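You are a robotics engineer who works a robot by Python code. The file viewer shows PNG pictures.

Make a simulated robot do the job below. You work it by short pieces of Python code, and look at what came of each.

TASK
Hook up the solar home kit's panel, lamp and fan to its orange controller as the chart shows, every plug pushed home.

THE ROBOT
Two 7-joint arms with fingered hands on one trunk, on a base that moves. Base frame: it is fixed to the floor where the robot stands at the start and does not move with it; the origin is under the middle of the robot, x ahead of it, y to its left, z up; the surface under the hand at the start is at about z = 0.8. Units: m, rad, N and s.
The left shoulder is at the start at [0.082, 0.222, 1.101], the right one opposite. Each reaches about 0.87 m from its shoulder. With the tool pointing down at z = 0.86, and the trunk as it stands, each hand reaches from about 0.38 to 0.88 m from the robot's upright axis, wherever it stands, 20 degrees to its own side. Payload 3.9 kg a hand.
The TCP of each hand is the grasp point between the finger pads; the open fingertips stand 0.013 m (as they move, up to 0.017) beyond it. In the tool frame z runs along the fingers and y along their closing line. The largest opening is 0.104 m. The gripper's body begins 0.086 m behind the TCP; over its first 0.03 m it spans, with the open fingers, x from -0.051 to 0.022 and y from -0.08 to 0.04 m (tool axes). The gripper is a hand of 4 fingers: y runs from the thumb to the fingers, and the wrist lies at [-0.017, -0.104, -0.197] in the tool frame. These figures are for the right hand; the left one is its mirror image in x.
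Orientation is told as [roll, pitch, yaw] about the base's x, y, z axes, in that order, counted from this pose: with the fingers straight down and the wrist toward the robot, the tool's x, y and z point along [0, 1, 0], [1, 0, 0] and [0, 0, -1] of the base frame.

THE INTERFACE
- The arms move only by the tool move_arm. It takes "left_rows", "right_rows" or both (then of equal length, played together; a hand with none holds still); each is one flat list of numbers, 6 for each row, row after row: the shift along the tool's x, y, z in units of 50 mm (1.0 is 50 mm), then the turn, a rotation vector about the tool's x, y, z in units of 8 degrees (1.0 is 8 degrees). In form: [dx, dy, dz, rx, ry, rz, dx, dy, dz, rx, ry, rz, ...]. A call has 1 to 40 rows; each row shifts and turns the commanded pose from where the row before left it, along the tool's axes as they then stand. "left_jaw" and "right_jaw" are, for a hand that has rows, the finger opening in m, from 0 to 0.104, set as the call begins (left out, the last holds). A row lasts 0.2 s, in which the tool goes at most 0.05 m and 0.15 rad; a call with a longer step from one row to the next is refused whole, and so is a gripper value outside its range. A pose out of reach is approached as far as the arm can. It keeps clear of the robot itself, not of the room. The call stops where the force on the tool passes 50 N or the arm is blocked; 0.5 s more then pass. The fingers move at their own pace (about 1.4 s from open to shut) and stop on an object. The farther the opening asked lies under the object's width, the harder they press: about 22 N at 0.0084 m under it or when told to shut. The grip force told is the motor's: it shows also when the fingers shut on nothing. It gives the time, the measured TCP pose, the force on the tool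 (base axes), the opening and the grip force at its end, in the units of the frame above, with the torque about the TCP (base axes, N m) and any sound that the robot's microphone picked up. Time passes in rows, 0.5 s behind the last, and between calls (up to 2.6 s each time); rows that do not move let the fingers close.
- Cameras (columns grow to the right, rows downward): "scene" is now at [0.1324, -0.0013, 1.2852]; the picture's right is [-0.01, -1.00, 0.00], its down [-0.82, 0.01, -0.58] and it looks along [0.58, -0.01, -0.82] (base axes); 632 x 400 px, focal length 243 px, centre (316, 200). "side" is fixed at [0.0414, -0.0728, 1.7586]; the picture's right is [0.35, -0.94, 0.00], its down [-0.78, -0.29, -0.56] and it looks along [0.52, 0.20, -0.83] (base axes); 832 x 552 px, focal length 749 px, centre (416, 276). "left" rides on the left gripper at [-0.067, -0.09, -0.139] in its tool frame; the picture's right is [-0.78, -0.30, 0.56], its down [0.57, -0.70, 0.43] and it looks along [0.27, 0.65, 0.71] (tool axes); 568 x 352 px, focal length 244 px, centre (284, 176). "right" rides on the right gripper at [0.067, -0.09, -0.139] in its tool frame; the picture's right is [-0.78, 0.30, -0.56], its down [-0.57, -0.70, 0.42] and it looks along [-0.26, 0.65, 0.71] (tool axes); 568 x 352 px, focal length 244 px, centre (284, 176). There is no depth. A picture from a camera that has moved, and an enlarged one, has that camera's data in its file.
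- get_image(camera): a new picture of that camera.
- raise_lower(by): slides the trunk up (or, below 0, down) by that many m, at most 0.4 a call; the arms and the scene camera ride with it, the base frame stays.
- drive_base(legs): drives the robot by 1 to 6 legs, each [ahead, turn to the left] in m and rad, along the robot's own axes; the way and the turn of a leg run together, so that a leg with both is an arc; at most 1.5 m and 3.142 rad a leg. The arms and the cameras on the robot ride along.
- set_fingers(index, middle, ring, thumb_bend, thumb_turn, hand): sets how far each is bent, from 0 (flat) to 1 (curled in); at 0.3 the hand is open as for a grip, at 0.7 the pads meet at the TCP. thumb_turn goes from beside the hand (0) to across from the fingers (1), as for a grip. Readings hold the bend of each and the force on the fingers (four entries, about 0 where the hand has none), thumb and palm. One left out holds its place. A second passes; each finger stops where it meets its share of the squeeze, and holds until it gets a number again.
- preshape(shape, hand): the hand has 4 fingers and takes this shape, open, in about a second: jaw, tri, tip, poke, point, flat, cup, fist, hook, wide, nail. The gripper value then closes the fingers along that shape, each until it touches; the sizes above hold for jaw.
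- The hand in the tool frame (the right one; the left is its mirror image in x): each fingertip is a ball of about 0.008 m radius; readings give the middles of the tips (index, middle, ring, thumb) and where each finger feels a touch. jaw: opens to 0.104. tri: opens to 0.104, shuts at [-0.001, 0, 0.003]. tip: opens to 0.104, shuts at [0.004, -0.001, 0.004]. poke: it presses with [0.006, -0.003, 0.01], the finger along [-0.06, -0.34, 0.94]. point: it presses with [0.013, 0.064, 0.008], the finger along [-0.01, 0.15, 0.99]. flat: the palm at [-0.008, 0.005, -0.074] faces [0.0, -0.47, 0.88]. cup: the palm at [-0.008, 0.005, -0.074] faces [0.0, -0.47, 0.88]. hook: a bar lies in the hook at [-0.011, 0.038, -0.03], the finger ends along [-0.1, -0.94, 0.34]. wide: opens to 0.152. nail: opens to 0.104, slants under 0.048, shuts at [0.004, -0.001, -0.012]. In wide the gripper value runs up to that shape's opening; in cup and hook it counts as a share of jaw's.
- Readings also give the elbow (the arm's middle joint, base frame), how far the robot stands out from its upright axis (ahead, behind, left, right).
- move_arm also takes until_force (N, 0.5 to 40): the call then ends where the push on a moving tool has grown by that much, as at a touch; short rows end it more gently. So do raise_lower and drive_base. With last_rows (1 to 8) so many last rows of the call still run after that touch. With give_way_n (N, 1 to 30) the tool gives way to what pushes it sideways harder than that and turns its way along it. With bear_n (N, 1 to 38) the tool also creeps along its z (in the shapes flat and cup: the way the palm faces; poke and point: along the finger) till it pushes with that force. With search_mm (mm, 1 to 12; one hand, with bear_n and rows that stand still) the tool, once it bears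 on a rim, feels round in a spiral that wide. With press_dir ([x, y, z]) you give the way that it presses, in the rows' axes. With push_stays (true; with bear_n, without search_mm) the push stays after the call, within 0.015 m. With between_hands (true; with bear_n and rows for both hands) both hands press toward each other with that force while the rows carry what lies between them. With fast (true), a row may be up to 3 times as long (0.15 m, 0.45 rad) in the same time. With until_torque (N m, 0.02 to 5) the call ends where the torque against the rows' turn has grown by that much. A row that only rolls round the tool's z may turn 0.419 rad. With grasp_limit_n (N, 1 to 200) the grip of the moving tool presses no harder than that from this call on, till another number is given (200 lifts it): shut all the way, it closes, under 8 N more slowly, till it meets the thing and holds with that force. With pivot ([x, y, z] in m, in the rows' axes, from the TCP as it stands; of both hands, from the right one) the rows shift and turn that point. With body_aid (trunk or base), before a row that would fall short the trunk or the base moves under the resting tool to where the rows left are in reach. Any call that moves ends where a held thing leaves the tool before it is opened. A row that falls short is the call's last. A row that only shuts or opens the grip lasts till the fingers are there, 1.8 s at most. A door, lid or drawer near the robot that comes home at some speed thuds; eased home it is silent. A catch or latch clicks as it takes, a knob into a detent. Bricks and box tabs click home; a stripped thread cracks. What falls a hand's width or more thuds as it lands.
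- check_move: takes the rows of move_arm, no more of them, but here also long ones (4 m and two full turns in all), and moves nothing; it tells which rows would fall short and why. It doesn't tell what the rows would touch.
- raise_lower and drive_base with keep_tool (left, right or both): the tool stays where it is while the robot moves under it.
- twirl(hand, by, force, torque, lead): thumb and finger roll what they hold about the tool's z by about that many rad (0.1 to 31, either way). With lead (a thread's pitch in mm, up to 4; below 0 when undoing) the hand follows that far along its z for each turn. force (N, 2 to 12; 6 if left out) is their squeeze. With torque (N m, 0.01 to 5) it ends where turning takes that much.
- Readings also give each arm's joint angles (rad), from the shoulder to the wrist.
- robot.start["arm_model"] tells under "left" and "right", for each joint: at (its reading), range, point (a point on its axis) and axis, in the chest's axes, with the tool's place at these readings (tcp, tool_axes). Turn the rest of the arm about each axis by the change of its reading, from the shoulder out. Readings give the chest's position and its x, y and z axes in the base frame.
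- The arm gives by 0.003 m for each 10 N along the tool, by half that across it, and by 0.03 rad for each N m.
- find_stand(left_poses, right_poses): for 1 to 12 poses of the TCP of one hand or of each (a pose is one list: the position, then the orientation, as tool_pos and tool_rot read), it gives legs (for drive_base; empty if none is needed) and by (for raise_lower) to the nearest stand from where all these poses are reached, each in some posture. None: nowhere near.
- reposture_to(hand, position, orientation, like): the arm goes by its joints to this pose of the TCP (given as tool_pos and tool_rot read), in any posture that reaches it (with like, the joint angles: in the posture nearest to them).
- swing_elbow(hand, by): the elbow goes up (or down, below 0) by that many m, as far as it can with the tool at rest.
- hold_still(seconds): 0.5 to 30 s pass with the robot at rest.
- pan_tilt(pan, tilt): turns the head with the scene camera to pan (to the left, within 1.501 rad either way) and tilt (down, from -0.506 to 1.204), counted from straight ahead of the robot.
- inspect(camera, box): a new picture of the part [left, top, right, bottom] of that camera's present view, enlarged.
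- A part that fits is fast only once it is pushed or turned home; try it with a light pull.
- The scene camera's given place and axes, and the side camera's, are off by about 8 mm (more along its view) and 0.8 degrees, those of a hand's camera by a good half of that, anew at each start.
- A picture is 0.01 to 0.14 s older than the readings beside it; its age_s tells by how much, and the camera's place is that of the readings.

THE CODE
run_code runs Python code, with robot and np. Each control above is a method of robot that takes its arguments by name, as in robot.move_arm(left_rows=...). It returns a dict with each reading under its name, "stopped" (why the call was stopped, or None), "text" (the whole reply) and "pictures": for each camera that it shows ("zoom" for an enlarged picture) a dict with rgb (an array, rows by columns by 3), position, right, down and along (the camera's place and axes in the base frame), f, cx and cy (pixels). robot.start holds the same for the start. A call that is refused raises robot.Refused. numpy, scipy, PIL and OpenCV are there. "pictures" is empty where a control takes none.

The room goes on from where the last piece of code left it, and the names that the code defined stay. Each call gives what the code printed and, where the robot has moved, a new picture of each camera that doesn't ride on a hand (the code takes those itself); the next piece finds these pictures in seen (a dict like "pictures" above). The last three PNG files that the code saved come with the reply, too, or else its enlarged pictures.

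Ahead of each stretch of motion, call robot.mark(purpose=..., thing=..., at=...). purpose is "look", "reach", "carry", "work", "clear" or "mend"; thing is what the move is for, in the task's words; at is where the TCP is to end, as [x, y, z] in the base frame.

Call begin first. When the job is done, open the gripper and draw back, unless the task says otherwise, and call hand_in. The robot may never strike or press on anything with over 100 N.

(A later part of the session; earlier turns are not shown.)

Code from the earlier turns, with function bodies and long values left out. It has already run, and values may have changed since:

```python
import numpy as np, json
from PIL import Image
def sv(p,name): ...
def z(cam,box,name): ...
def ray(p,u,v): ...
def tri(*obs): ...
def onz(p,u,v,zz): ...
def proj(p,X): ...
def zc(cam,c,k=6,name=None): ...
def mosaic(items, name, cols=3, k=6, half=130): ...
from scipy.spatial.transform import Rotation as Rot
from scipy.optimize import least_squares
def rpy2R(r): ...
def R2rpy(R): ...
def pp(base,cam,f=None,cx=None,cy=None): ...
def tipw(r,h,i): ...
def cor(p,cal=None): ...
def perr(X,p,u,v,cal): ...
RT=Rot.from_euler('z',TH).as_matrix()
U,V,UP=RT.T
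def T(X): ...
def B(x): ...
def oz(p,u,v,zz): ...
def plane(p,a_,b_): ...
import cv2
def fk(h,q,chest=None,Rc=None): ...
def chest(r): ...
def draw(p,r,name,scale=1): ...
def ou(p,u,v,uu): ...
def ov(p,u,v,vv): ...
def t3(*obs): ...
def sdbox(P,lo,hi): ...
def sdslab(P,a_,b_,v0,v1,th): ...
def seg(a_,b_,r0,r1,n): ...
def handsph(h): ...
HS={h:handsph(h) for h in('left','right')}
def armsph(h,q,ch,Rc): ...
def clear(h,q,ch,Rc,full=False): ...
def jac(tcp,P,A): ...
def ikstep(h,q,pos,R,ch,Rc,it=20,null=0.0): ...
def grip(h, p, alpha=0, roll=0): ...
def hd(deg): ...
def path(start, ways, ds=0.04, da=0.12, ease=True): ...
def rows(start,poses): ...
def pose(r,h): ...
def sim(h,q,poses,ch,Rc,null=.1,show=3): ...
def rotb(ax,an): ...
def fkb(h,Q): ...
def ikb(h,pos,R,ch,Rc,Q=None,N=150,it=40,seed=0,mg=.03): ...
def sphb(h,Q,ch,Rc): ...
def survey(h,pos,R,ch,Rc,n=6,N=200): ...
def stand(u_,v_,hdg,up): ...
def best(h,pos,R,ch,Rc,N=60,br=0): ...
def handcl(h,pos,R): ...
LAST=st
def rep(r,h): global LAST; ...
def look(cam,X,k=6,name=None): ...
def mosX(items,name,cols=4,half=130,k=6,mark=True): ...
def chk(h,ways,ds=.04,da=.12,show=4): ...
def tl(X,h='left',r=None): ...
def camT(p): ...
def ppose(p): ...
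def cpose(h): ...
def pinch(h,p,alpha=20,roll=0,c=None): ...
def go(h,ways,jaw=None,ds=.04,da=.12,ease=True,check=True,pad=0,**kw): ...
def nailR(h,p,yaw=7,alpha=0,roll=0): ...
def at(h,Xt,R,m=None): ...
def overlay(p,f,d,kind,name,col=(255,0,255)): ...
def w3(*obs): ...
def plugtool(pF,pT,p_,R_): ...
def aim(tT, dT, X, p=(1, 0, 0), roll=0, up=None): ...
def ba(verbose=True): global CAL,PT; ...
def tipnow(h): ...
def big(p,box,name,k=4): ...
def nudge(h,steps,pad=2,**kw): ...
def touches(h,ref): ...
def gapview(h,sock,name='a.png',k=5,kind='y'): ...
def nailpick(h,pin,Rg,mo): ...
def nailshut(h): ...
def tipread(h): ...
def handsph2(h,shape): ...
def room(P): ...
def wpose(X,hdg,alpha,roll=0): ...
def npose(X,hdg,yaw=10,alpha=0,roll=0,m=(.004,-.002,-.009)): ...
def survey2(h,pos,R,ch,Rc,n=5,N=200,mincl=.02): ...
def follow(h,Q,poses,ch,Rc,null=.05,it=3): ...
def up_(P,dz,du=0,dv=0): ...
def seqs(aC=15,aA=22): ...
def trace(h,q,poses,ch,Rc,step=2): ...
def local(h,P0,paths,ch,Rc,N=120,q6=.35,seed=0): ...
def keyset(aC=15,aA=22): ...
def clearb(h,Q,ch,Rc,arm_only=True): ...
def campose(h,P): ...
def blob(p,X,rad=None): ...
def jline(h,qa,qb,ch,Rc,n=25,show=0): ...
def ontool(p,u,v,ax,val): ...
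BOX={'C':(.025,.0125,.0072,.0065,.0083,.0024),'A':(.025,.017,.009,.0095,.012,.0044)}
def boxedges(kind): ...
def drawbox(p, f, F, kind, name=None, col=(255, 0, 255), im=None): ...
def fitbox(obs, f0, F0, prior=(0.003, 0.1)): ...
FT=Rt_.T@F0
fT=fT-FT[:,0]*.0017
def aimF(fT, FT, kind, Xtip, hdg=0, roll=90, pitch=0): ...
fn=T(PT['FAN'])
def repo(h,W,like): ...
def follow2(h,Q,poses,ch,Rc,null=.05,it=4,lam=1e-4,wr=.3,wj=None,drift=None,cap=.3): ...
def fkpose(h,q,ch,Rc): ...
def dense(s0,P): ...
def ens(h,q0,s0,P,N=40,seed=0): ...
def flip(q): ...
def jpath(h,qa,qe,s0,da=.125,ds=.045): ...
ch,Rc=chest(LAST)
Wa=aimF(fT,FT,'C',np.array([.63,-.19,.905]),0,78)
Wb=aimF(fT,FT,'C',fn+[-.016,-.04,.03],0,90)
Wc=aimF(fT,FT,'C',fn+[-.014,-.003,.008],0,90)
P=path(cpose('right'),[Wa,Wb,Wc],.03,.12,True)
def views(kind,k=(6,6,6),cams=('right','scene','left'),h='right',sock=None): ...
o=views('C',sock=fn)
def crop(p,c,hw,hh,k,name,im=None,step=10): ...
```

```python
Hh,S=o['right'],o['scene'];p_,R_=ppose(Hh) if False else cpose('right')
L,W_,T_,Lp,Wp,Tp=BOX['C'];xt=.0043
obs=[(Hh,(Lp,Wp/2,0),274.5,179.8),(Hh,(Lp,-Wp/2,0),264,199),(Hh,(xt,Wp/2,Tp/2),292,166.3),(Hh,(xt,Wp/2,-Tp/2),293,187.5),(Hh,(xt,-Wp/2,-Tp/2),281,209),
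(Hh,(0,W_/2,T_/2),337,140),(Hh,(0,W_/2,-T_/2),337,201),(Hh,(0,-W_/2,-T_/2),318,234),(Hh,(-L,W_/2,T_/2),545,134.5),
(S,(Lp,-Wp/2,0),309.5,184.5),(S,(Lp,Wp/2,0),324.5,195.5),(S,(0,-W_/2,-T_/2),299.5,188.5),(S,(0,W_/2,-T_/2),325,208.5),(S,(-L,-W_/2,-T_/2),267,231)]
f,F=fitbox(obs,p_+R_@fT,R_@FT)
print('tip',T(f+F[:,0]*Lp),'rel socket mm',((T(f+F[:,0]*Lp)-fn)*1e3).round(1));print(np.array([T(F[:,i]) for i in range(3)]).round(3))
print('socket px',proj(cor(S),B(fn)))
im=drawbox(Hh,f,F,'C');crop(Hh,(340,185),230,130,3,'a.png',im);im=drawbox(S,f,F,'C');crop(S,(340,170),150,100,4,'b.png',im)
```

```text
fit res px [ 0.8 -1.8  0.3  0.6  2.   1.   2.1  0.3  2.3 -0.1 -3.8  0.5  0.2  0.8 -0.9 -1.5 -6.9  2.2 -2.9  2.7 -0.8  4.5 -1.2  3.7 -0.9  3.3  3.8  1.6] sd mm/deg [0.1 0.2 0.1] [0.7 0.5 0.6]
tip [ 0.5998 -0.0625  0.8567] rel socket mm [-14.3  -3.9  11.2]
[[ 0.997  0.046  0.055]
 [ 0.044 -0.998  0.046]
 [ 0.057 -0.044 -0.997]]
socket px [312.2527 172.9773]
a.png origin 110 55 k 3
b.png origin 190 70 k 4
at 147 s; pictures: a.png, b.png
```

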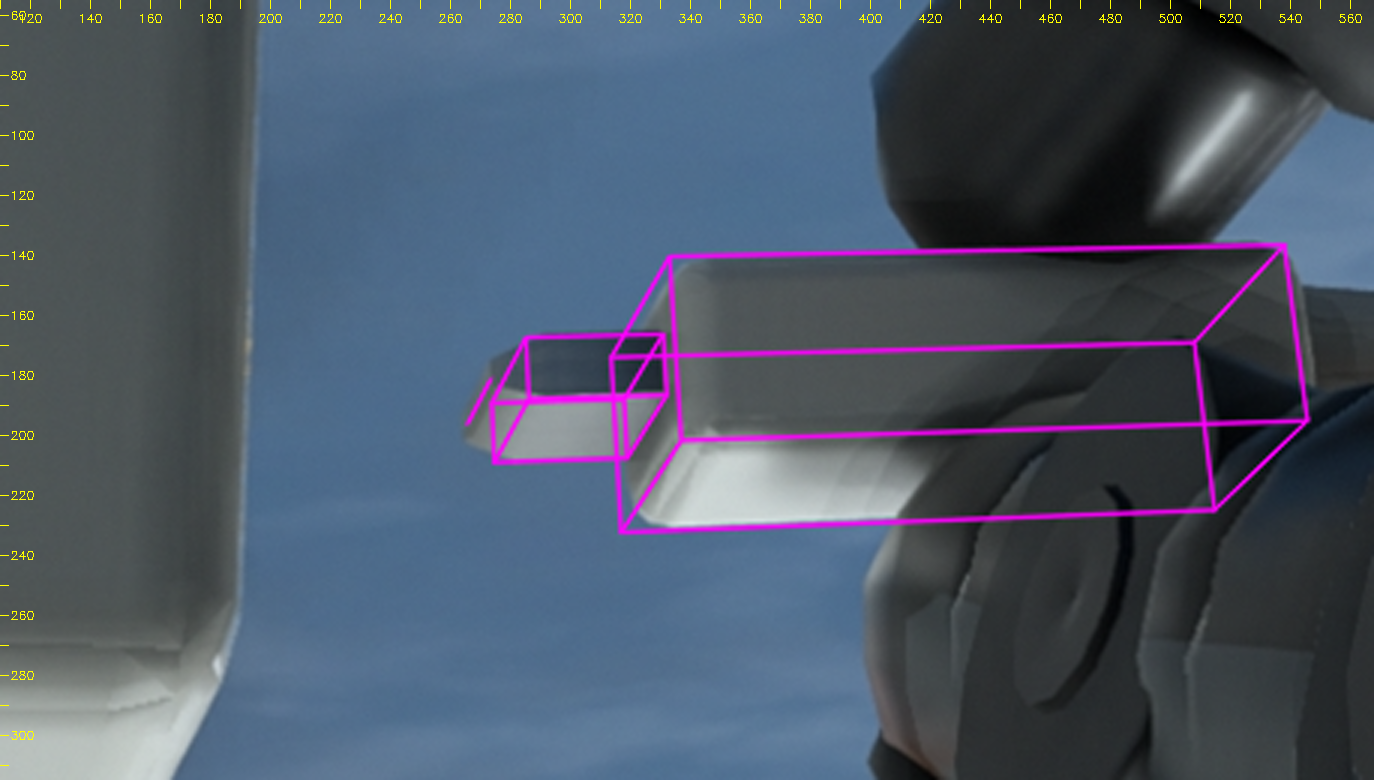

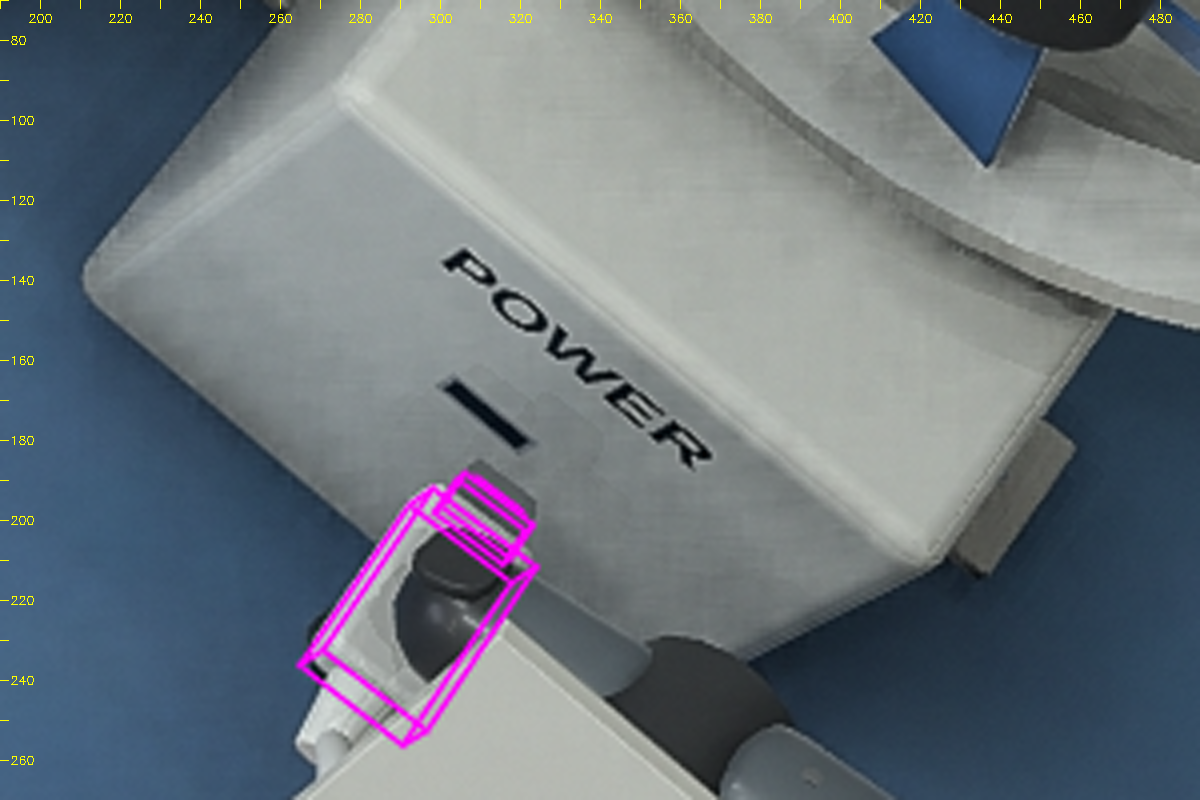

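```python
def onu(p,uv,u0):
    q=cor(p);d=np.array(q['along'])+np.array(q['right'])*(uv[0]-q['cx'])/q['f']+np.array(q['down'])*(uv[1]-q['cy'])/q['f'];o_=T(np.array(q['position']));d=T(d);return o_+d*(u0-o_[0])/d[0]
cR=onu(S,(423.5,212.5),.6141+.0007);cL=onu(S,(276.5,93.5),.6141+.0007);sk=onu(S,(311.5,173.5),.6141);print(cR,cL,sk,(cR+cL)/2)
print('corner in right cam',proj(cor(Hh),B(cR)))
def fitbox2(obs,anch,f0,F0,Hc,prior=(.004,.15),sc=.002):
    def res(x):
        F=Rot.from_rotvec(x[3:6]).as_matrix()@F0;f=f0+x[:3];r=[]
        for p,X,u,v in obs: r+=list((proj(cor(p),f+F@np.array(X)-(x[6:9] if p is Hc else 0))-[u,v])/(2.5 if p is Hc else 1.))
        for X,u,v in anch: r+=list((proj(cor(Hc),X-x[6:9])-[u,v])/5)
        return np.r_[r,x[:3]/prior[0],x[3:6]/prior[1],x[6:9]/sc]
    s=least_squares(res,np.zeros(9),x_scale=[.001]*3+[.05]*3+[.001]*3);sd=np.sqrt(np.diag(np.linalg.inv(s.jac.T@s.jac)))
    print('res',(res(s.x)[:-9]).round(1),'\nsd mm/deg',(T(sd[:3])*1e3).round(1),np.degrees(sd[3:6]).round(1),'cam off',(T(s.x[6:9])*1e3).round(1))
    return f0+s.x[:3],Rot.from_rotvec(s.x[3:6]).as_matrix()@F0,s.x[6:9]
f,F,co=fitbox2(obs,[(B(cR),186,281)],f,F,Hh)
print('tip rel socket mm',((T(f+F[:,0]*Lp)-sk)*1e3).round(1));print(np.array([T(F[:,i]) for i in range(3)]).round(3))
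```

```text
[ 0.6148 -0.0953  0.8797] [ 0.6148 -0.0227  0.8793] [ 0.6141 -0.0587  0.8447] [ 0.6148 -0.059   0.8795]
corner in right cam [172.2802 306.2249]
res [ 0.5 -0.4 -0.3  0.1  1.   0.5  1.2  0.4  0.7 -0.2 -1.1  0.   0.9  0.7 -0.4 -1.  -1.8 -0.6 -1.7 -0.6  0.4  1.3 -0.6  0.3 -0.2 -0.   3.1 -2.2 -1.3  0.7] 
sd mm/deg [0.3 0.1 0.4] [1.1 0.8 0.6] cam off [0.1 3.4 0.9]
tip rel socket mm [-13.6  -3.1  13.9]
[[ 0.997  0.032  0.076]
 [ 0.027 -0.997  0.067]
 [ 0.078 -0.065 -0.995]]
at 147 s; pictures: none, as the robot has not moved
```

```python
fT=R_.T@(f-p_);FT=R_.T@F;print(fT,FT)
fs=np.array([.6141,-.0587,.8450])
for du in(-.004,0,.0065):
    for roll in(90,87,85):
        W=aimF(fT,FT,'C',fs+[du,0,0],0,roll);print(du,roll,T(W[0]).round(4),handcl('right',*W))
C_,r_=HS['right'];W=aimF(fT,FT,'C',fs+[-.004,0,0],0,90);X=(C_@W[1].T+W[0])@RT
for i in np.argsort(X[:,2]-r_)[:5]: print(i,C_[i].round(3),r_[i],X[i].round(3))
print(LAST['right_fingertips'])
```

```text
[ 0.0158 -0.0107  0.0136] [[ 0.8323  0.2534  0.493 ]
 [-0.4766 -0.127   0.8699]
 [ 0.283  -0.959   0.0151]]
-0.004 90 [ 0.5815 -0.0663  0.8437] [('table', 0.0), ('fan', 0.013), ('strut2', 0.017)]
-0.004 87 [ 0.5815 -0.0664  0.8441] [('table', 0.005), ('fan', 0.013), ('strut2', 0.019)]
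-0.004 85 [ 0.5815 -0.0664  0.8443] [('table', 0.008), ('fan', 0.013), ('strut2', 0.021)]
0 90 [ 0.5855 -0.0663  0.8437] [('table', 0.0), ('fan', 0.009), ('foot', 0.02)]
0 87 [ 0.5855 -0.0664  0.8441] [('table', 0.005), ('fan', 0.009), ('strut2', 0.023)]
0 85 [ 0.5855 -0.0664  0.8443] [('table', 0.008), ('fan', 0.009), ('strut2', 0.024)]
0.0065 90 [ 0.592  -0.0663  0.8437] [('table', 0.0), ('fan', 0.002), ('foot', 0.023)]
0.0065 87 [ 0.592  -0.0664  0.8441] [('fan', 0.002), ('table', 0.005), ('foot', 0.026)]
0.0065 85 [ 0.592  -0.0664  0.8443] [('fan', 0.002), ('table', 0.008), ('ring', 0.026)]
20 [ 0.013  0.03  -0.078] 0.012 [ 0.556 -0.141  0.812]
11 [ 0.002  0.02  -0.088] 0.02 [ 0.549 -0.149  0.827]
26 [ 0.009  0.026 -0.036] 0.0105 [ 0.566 -0.1    0.817]
21 [-0.011  0.03  -0.078] 0.012 [ 0.536 -0.135  0.824]
27 [ 0.008  0.017 -0.012] 0.0095 [ 0.577 -0.078  0.825]
[[0.007, 0.0069, 0.0035], [-0.0106, -0.0038, -0.0519], [-0.0302, -0.006, -0.0599], [-0.0008, -0.0126, 0.0031]]
at 147 s; pictures: none, as the robot has not moved
```

```python
W=aimF(fT,FT,'C',fs+[-.004,0,0],0,86)
robot.mark(purpose='carry',thing="fan's white plug",at=[float(x) for x in W[0]])
r=go('right',[W],ds=.005,pad=1,until_force=3)
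o=views('C',cams=('right','scene'),sock=fs)
Hh,S=o['right'],o['scene'];p_,R_=cpose('right')
crop(Hh,(370,200),198,150,3,'a.png',drawbox(Hh,p_+R_@fT,R_@FT,'C'));crop(S,(312,200),60,60,8,'b.png')
```

```text
sim q [ 0.28  1.5  -1.65  1.53 -2.37 -0.79  0.77] worst (0.006, 'table', 39, 5) rows 6
t 148.8 stop: None | T [ 0.5827 -0.0646  0.8444] rot [-1.407, 1.07, -2.997] F [-0.2 -0.4  0.4] M [-0.03, 0.01, -0.01] open 0.0013 grip 3.1
  q [0.037, 1.503, -1.332, 1.548, -2.534, -0.728, 0.873] elb [ 0.55  -0.301  1.299] chest z 1.3473 clear (0.005, 'table', 39)
  tips [[0.0073, 0.006, 0.0037], [-0.0106, -0.0038, -0.0519], [-0.0302, -0.006, -0.0599], [-0.0008, -0.0126, 0.0031]] ff [3.7, 0.0, 0.0, 0.1, 3.5, 0.0] bend [0.7, 0.97, 0.99, 0.68, 1.0]
   ["right joints allow a turn about the tool's z of: [1.571, -3.316]"]
  cpose [ 0.5817 -0.0654  0.8426] off mm [ 0.3  1.  -1.6] deg [ 0.15 -0.02  0.41]
a.png origin 172 50 k 3
b.png origin 252 140 k 8
at 149 s; pictures: scene, side, a.png, b.png
```

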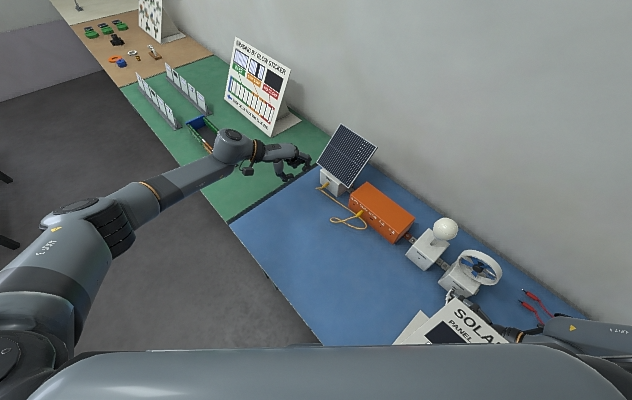

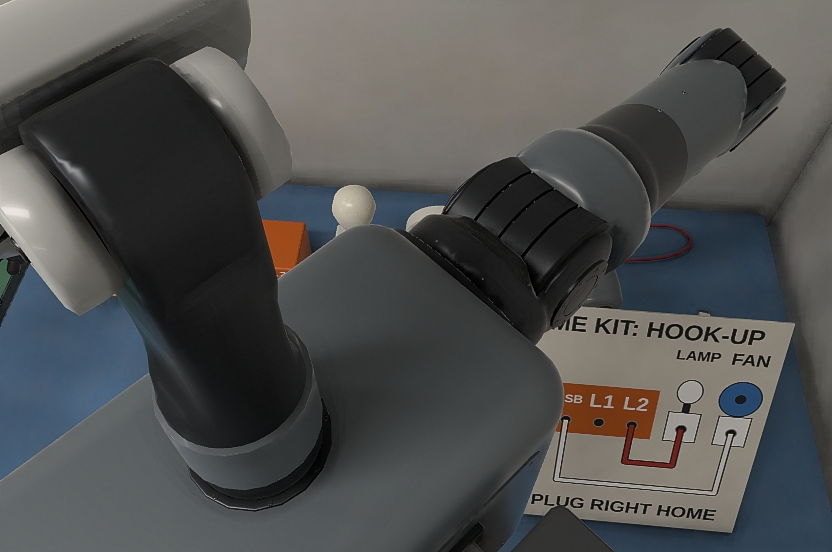

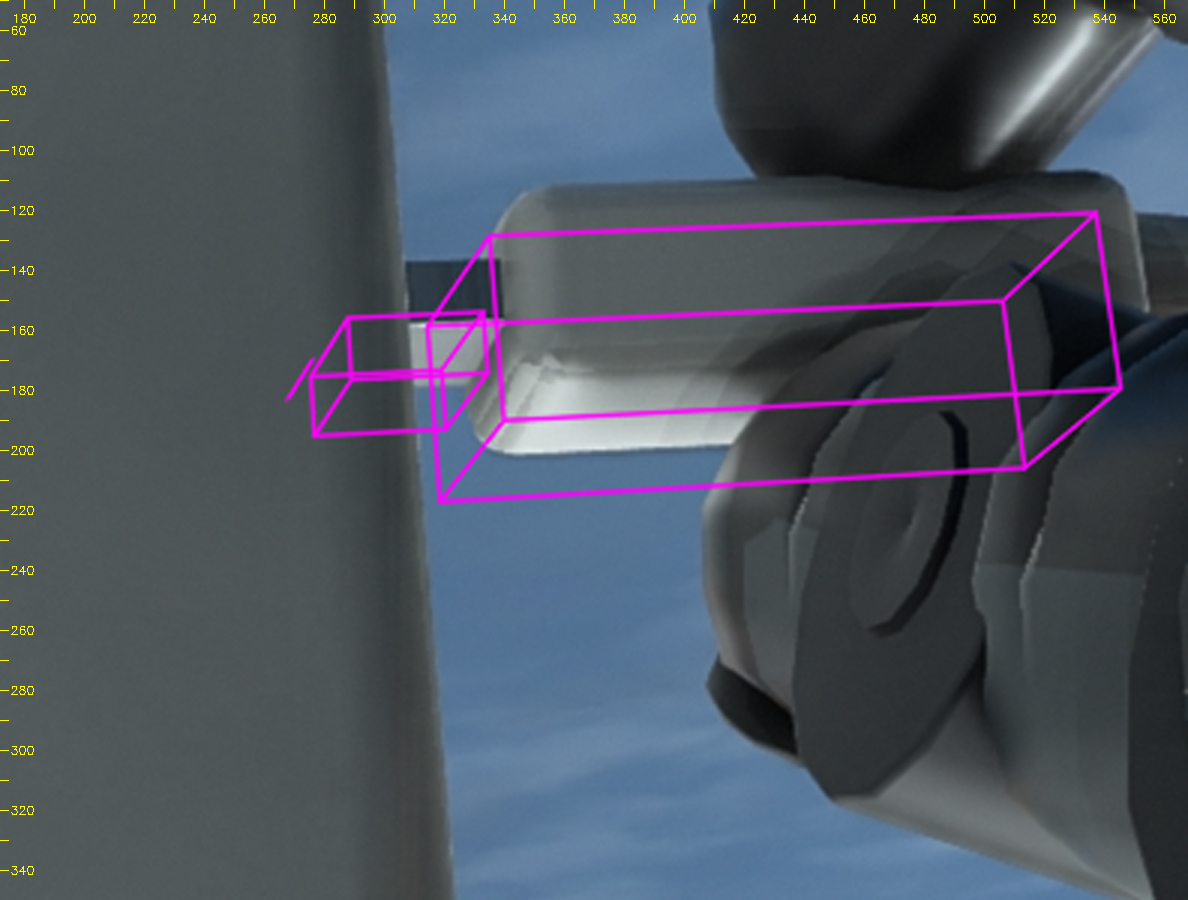

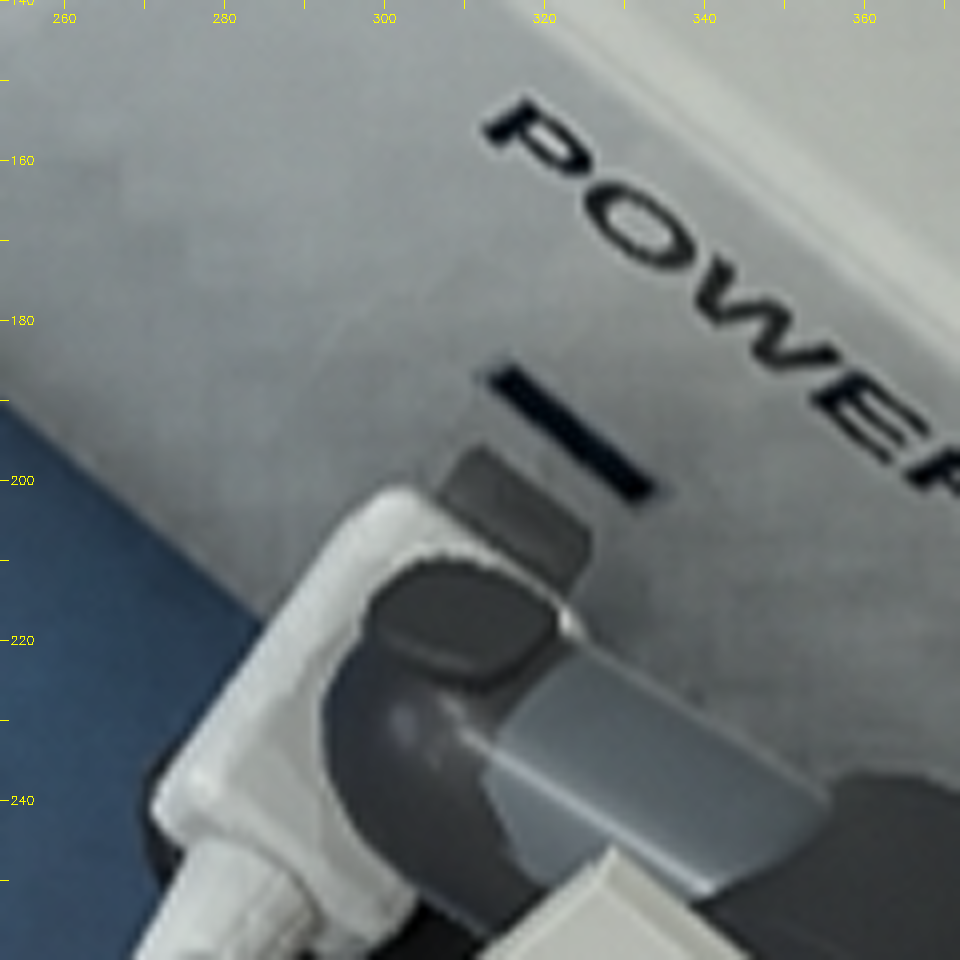

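```python
q=cor(S);J=np.array([(proj(q,B(fs+np.eye(3)[i]*1e-3))-proj(q,B(fs))) for i in range(3)]).T;print('px per mm',J.round(2),'socket',proj(q,B(fs)),'tip pred',proj(q,p_+R_@(fT+FT[:,0]*Lp)))
d=np.array([319.1,201.2])-[323.3,194.2]
for dz in(-2,-1,0,1,2): print(dz,np.linalg.solve(J[:,:2],d-J[:,2]*dz).round(2))
H2=look('right',B((cR+fs)/2+[-.008,0,0]),5,None);print(proj(cor(H2),B(cR)),proj(cor(H2),B(cR)-co))
crop(H2,(284,176),284,176,2,'a.png',drawbox(H2,p_+R_@fT-co,R_@FT,'C'))
```

```text
px per mm [[ 1.1  -1.93  0.98]
 [-1.45 -1.6  -0.6 ]] socket [323.7687 194.2924] tip pred [315.7484 198.7593]
-2 [-3.25 -0.69]
-1 [-3.85 -0.52]
0 [-4.45 -0.35]
1 [-5.04 -0.18]
2 [-5.64 -0.01]
[258.5681 309.2821] [265.6198 292.8294]
a.png origin 0 0 k 2
at 149 s; pictures: a.png
```

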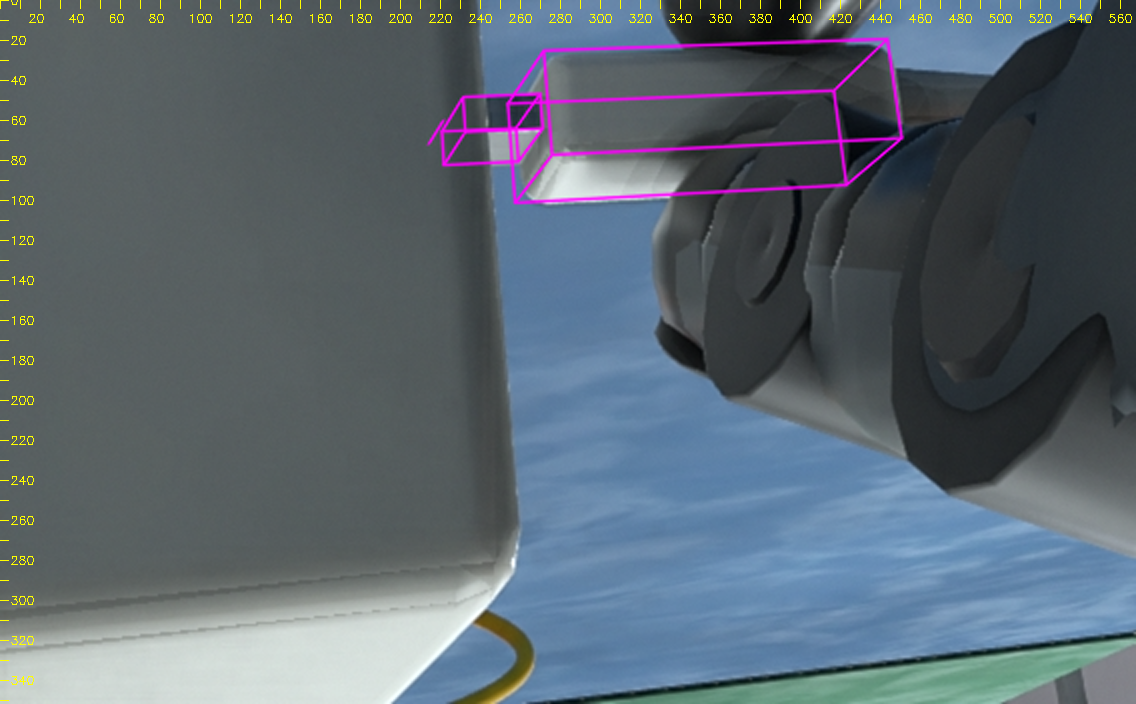

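```python
robot.mark(purpose='work',thing="fan's white plug",at=[float(x) for x in p_+U*.009])
r=nudge('right',[(1.5,.15,0),(3,.3,0),(4,.3,0),(5,.3,0),(6,.3,0),(7,.3,0),(8,.3,0),(9,.3,0)],pad=2,until_force=2.5)
def two(sock,h='right',k=5,off=(-.012,-.015,.012)):
    global Hh,S
    Hh=look(h,B(sock+np.array(off)),k,None);S=look('scene',B(sock),6,None)
    crop(Hh,(284,176),284,176,2,'a.png');crop(S,(310,210),60,60,8,'b.png')
two(fs)
```

```text
t 150.7 stop: stopped in row 7 (right hand): the force on the tool changed by as much as was asked; the commanded pose now lies on the row's line, as far along as the tool got | T [ 0.5869 -0.0644  0.8419] rot [-1.406, 1.07, -2.997] F [-0.   0.2 -0.8] M [0.03, 0.03, 0.01] open 0.0009 grip 3.1
  q [0.047, 1.499, -1.333, 1.536, -2.545, -0.728, 0.888] elb [ 0.553 -0.301  1.299] chest z 1.3473 clear (0.004, 'table', 39)
  tips [[0.0068, 0.005, 0.0042], [-0.0106, -0.0038, -0.0519], [-0.0302, -0.006, -0.0599], [-0.001, -0.0112, 0.0027]] ff [3.0, 0.1, 0.0, 0.0, 2.8, 0.0] bend [0.7, 0.97, 0.99, 0.68, 1.0]
   ["right joints allow a turn about the tool's z of: [1.571, -3.142]", "stopped in row 7 (right hand): the force on the tool changed by as much as was asked; the commanded pose now lies on the row's line, as far along as the tool got"]
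  moved mm [ 5.   1.8 -0.6]
a.png origin 0 0 k 2
b.png origin 250 150 k 8
at 151 s; pictures: scene, side, a.png, b.png
```

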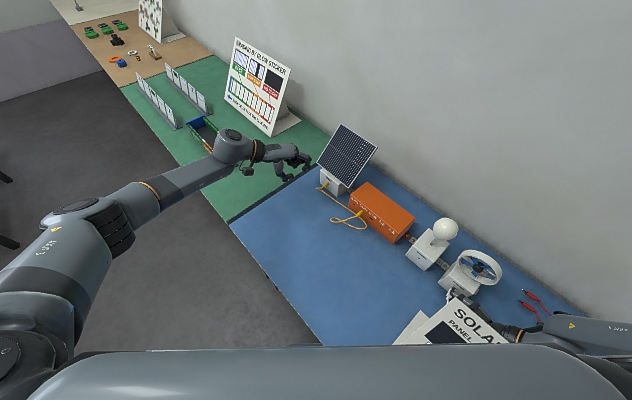

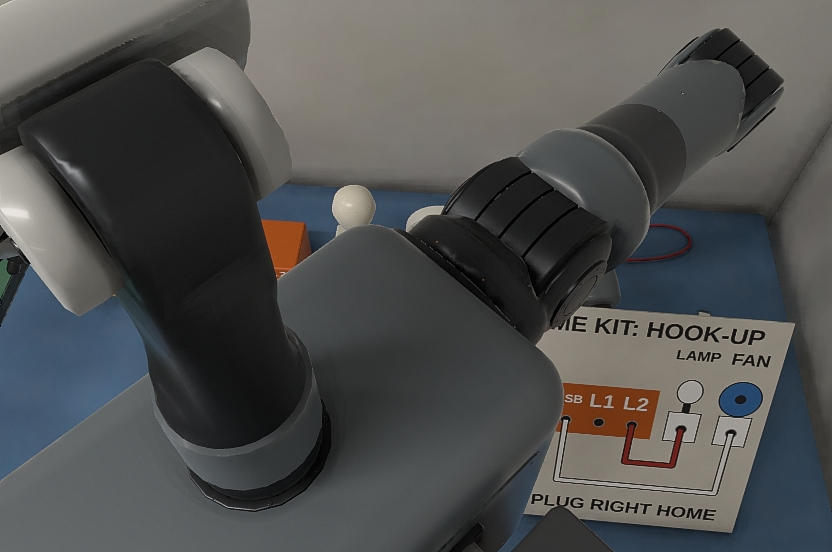

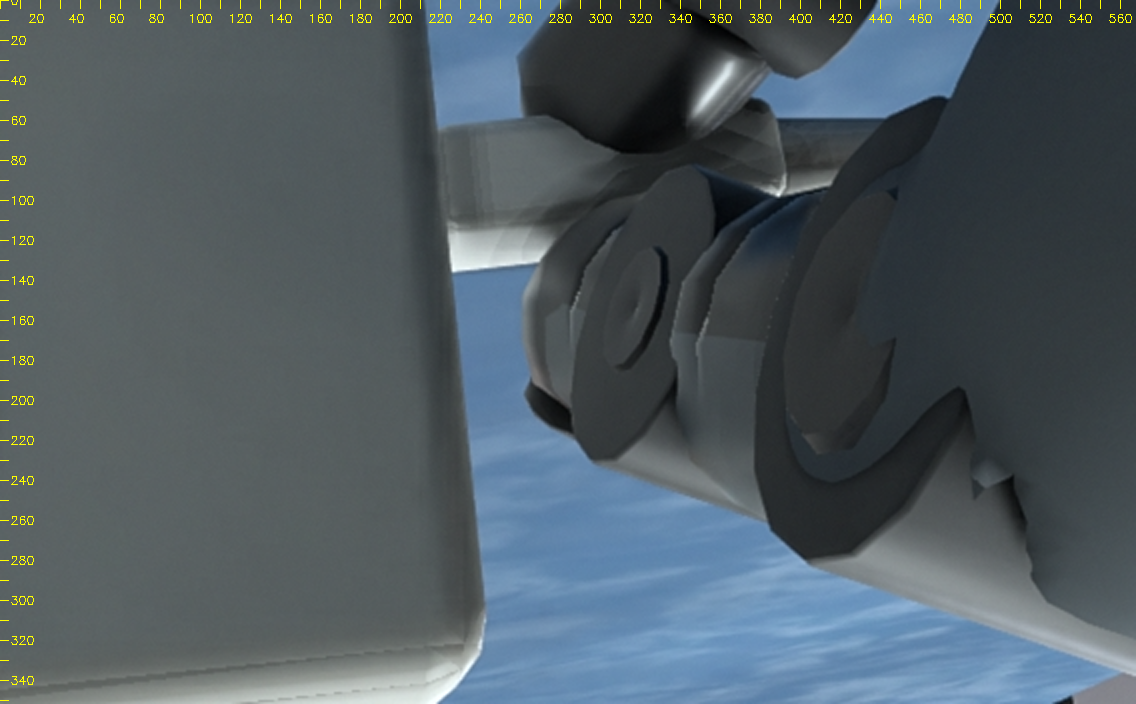

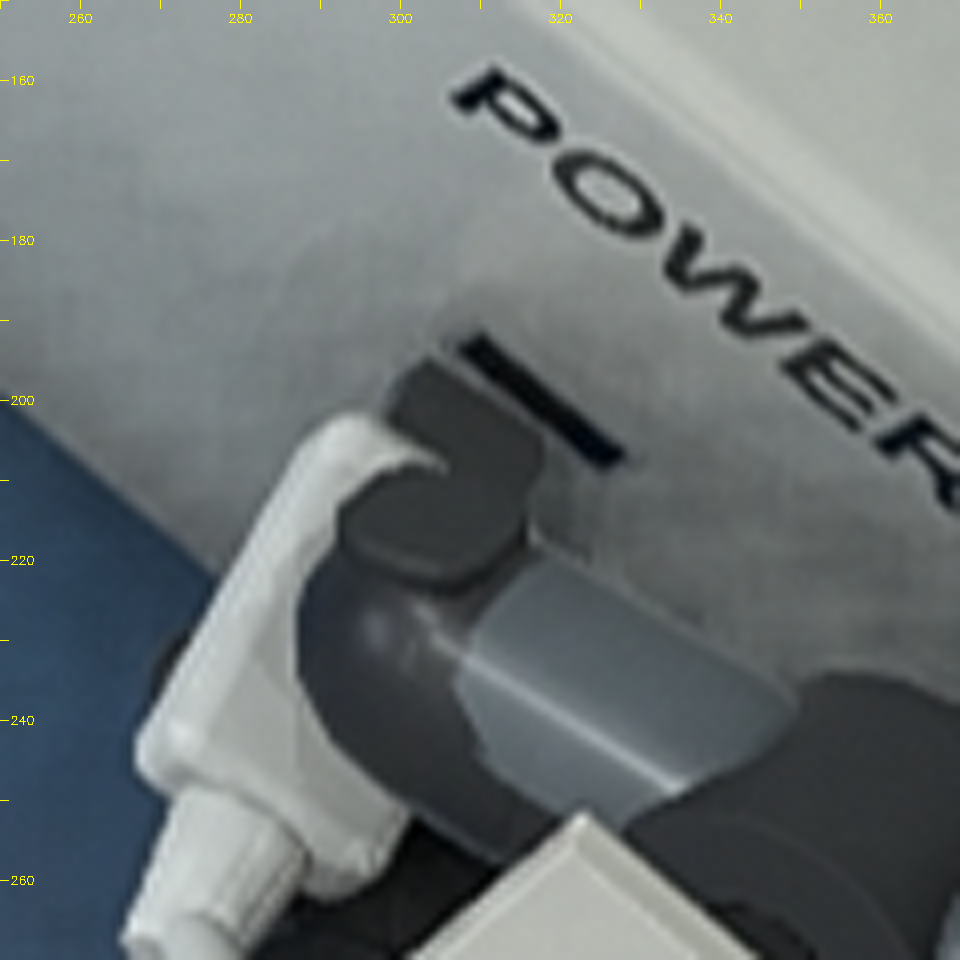

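```python
p_,R_=cpose('right')
H3=look('right',p_+R_@fT-R_@FT[:,0]*.012,6,None);crop(H3,(284,176),200,130,3,'a.png')
crop(S,(300,230),50,50,10,'b.png')
crop(Hh,(240,300),60,50,6,'c.png')
q=cor(S);print(proj(q,B(fs)),proj(cor(Hh),B(cR)))
print('index',T(p_+R_@np.array(LAST['right_fingertips'][0])),'thumb',T(p_+R_@np.array(LAST['right_fingertips'][3])))
print([l for l in LAST['text'].split('\n') if 'touch' in l])
```

```text
a.png origin 84 46 k 3
b.png origin 250 180 k 10
c.png origin 180 250 k 6
[317.8823 200.1192] [245.5143 344.854 ]
index [ 0.5913 -0.0611  0.8341] thumb [ 0.592  -0.0614  0.8521]
['right_touch: [[0.006, 0.002, 0.0042], -, -, [0.003, -0.0051, 0.0031]]']
at 151 s; pictures: a.png, b.png, c.png
```

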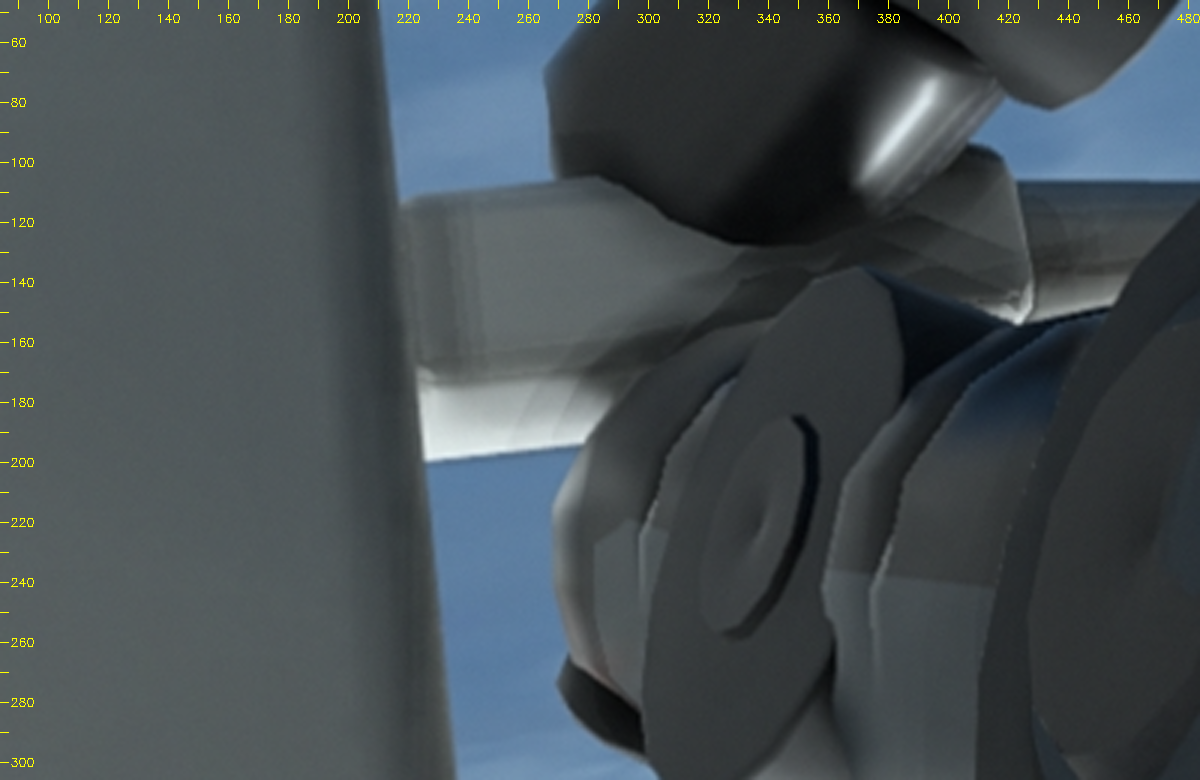

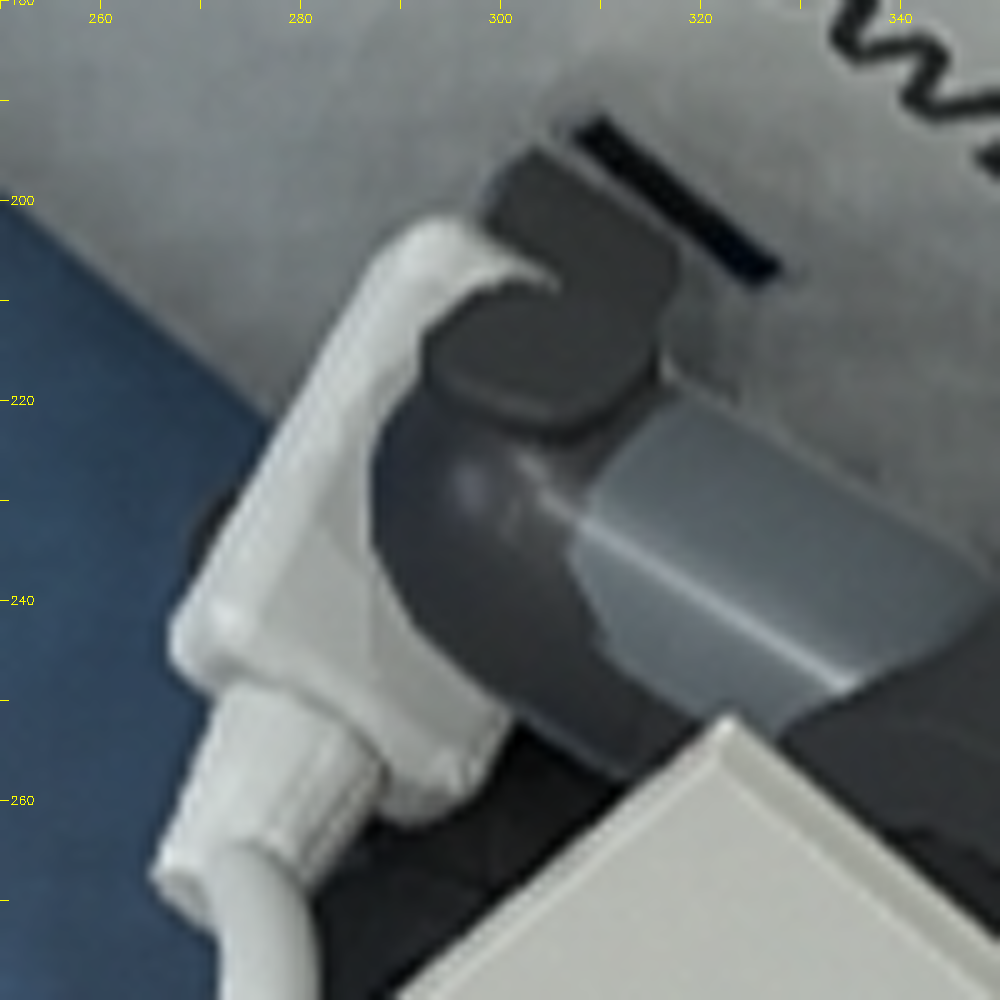

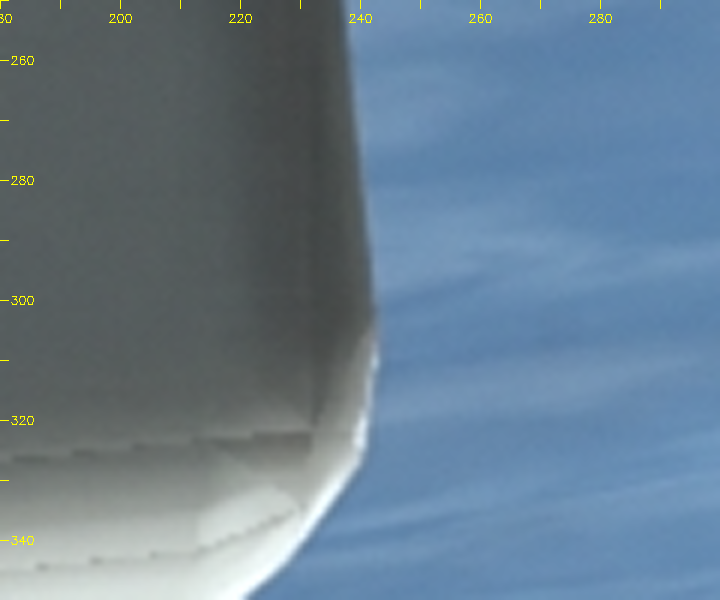

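```python
def fitbox3(obs,anch,f0,F0,prior=(.004,.2),sc=.002):
    hand=lambda p:p['cam'] in('right','left')
    def res(x):
        F=Rot.from_rotvec(x[3:6]).as_matrix()@F0;f=f0+x[:3];r=[]
        for p,X,u,v in obs: r+=list((proj(cor(p),f+F@np.array(X)-(x[6:9] if hand(p) else 0))-[u,v])/(2.5 if hand(p) else 1.))
        for p,X,u,v in anch: r+=list((proj(cor(p),X-x[6:9])-[u,v])/4)
        return np.r_[r,x[:3]/prior[0],x[3:6]/prior[1],x[6:9]/sc]
    s=least_squares(res,np.zeros(9),x_scale=[.001]*3+[.05]*3+[.001]*3);Cv=np.linalg.inv(s.jac.T@s.jac);sd=np.sqrt(np.diag(Cv))
    F=Rot.from_rotvec(s.x[3:6]).as_matrix()@F0;a=T(F[:,0]);w=T(F[:,1])
    print('res',(res(s.x)[:-9]).round(1),'\nsd mm/deg',(sd[:3]*1e3).round(1),np.degrees(sd[3:6]).round(1),'cam off',(T(s.x[6:9])*1e3).round(1),'hdg %.1f pitch %.1f roll %.1f'%(np.degrees(np.arctan2(a[1],a[0])),np.degrees(np.arcsin(a[2])),np.degrees(np.arctan2(-w[1],w[2]))))
    return f0+s.x[:3],F,s.x[6:9]
e=.0006
obs=[(H3,(0,W_/2,T_/2),214,111.5),(H3,(0,W_/2,-T_/2),218,173),(H3,(-L,W_/2,T_/2),421,92),(H3,(-L,W_/2,-T_/2),429,152),
(S,(Lp,-Wp/2+.0003,0),303.8,194.5),(S,(Lp,Wp/2-.0003,0),318.5,205.5),(S,(0,-W_/2,-T_/2),294.5,198.5),(S,(-L+e,-W_/2+e,-T_/2+e),272,242),(S,(-L+e,W_/2-e,-T_/2+e),295.5,258.5)]
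f,F,co=fitbox3(obs,[(Hh,B(cR),234,325)],p_+R_@fT,R_@FT)
print('tip rel socket mm',((T(f+F[:,0]*Lp)-fs)*1e3).round(1))
for t in touches('right',f) or []: pass
for c in ([0.006,0.002,0.0042],[0.003,-0.0051,0.0031]): print('contact in plug frame',(F.T@(p_+co+R_@np.array(c)-f)*1e3).round(1))
crop(H3,(284,176),200,130,3,'a.png',drawbox(H3,f-co,F,'C'));crop(S,(300,230),50,50,10,'b.png',drawbox(S,f,F,'C'))
```

```text
res [-1.2  0.2  0.3  0.2 -0.6  0.3  0.7 -0.3 -1.   0.5  0.1  0.5  0.3  1.4  0.1 -0.8  0.1 -0.4  1.1 -0.4] 
sd mm/deg [0.3 0.2 0.5] [2.8 1.1 0.6] cam off [-0.8  1.   1.9] hdg 5.6 pitch 1.7 roll 87.7
tip rel socket mm [-1.8  2.  -1.5]
  touch mm [array([  -6.1, -172.9,   -6.3]), array([  -5.6, -173.6,    1.5])] mid [  -5.8 -173.2   -2.4]
contact in plug frame [-14.9   1.2   3.9]
contact in plug frame [-14.1   2.2  -3.8]
a.png origin 84 46 k 3
b.png origin 250 180 k 10
at 151 s; pictures: a.png, b.png
```

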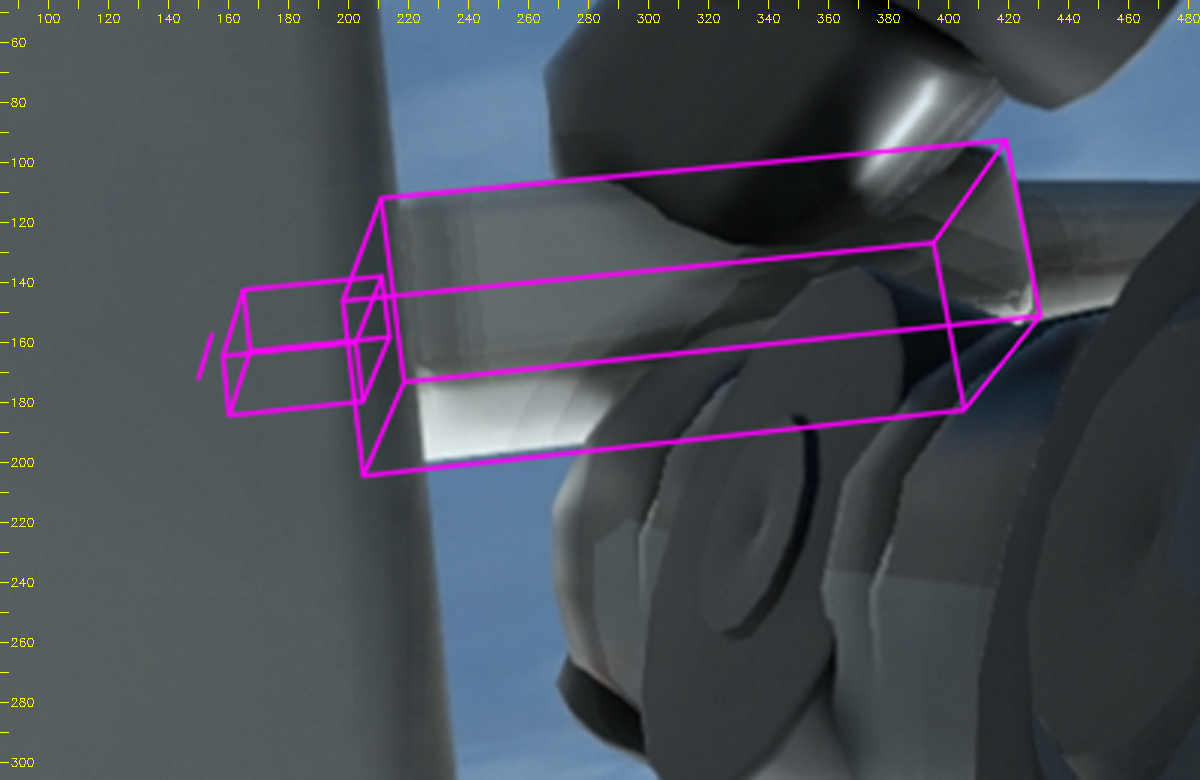

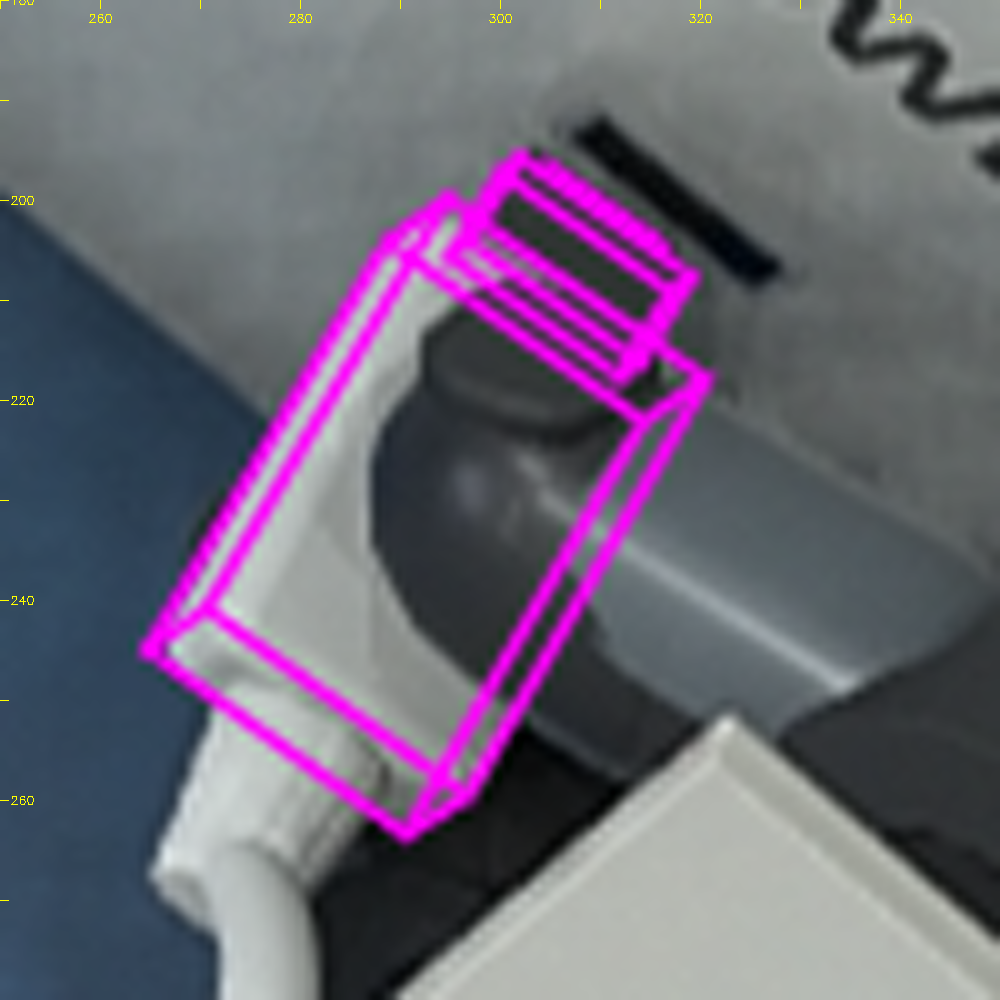

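```python
def about(h,X,d_mm,rv_deg=(0,0,0),n=3,pad=2,**kw):
    # shift by d (table mm) and turn by rv (table axes, deg) about base point X
    p_,R_=cpose(h);P=[]
    for s in np.linspace(0,1,n+1)[1:]:
        Q=Rot.from_rotvec(B(np.radians(rv_deg))*s).as_matrix();P.append((X+B(np.array(d_mm)*1e-3)*s+Q@(p_-X),Q@R_))
    print('hand clearance',handcl(h,*P[-1]))
    r=robot.move_arm(**{h+'_rows':rows((p_,R_),P)+[0.]*6*pad},**kw);rep(r,h);return r
robot.mark(purpose='work',thing="fan's white plug",at=[float(x) for x in p_+B([.003,0,.002])])
tipb=f+F[:,0]*Lp-co
r=about('right',tipb,(0,-1.8,2.0),(0,0,-5.5),n=3,until_force=2.5)
two(fs);print(proj(cor(S),B(fs)),proj(cor(Hh),B(cR)))
```

```text
hand clearance [('table', 0.006), ('fan', 0.009), ('strut2', 0.018)]
t 152.0 stop: None | T [ 0.5868 -0.0636  0.8456] rot [-1.401, 1.07, -3.096] F [-1.3 -0.2  0.2] M [0.02, -0.03, 0.01] open 0.0009 grip 3.4
  q [-0.016, 1.504, -1.295, 1.576, -2.405, -0.7, 0.806] elb [ 0.545 -0.308  1.301] chest z 1.3473 clear (0.007, 'table', 39)
  tips [[0.0068, 0.005, 0.0042], [-0.0106, -0.0038, -0.0519], [-0.0302, -0.006, -0.0599], [-0.001, -0.0112, 0.0027]] ff [3.0, 0.0, 0.0, 0.1, 3.0, 0.1] bend [0.7, 0.97, 0.99, 0.68, 1.0]
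   ["right joints allow a turn about the tool's z of: [1.745, -3.316]"]
a.png origin 0 0 k 2
b.png origin 250 150 k 8
[317.727  199.9253] [219.1028 340.6869]
at 152 s; pictures: scene, side, a.png, b.png
```

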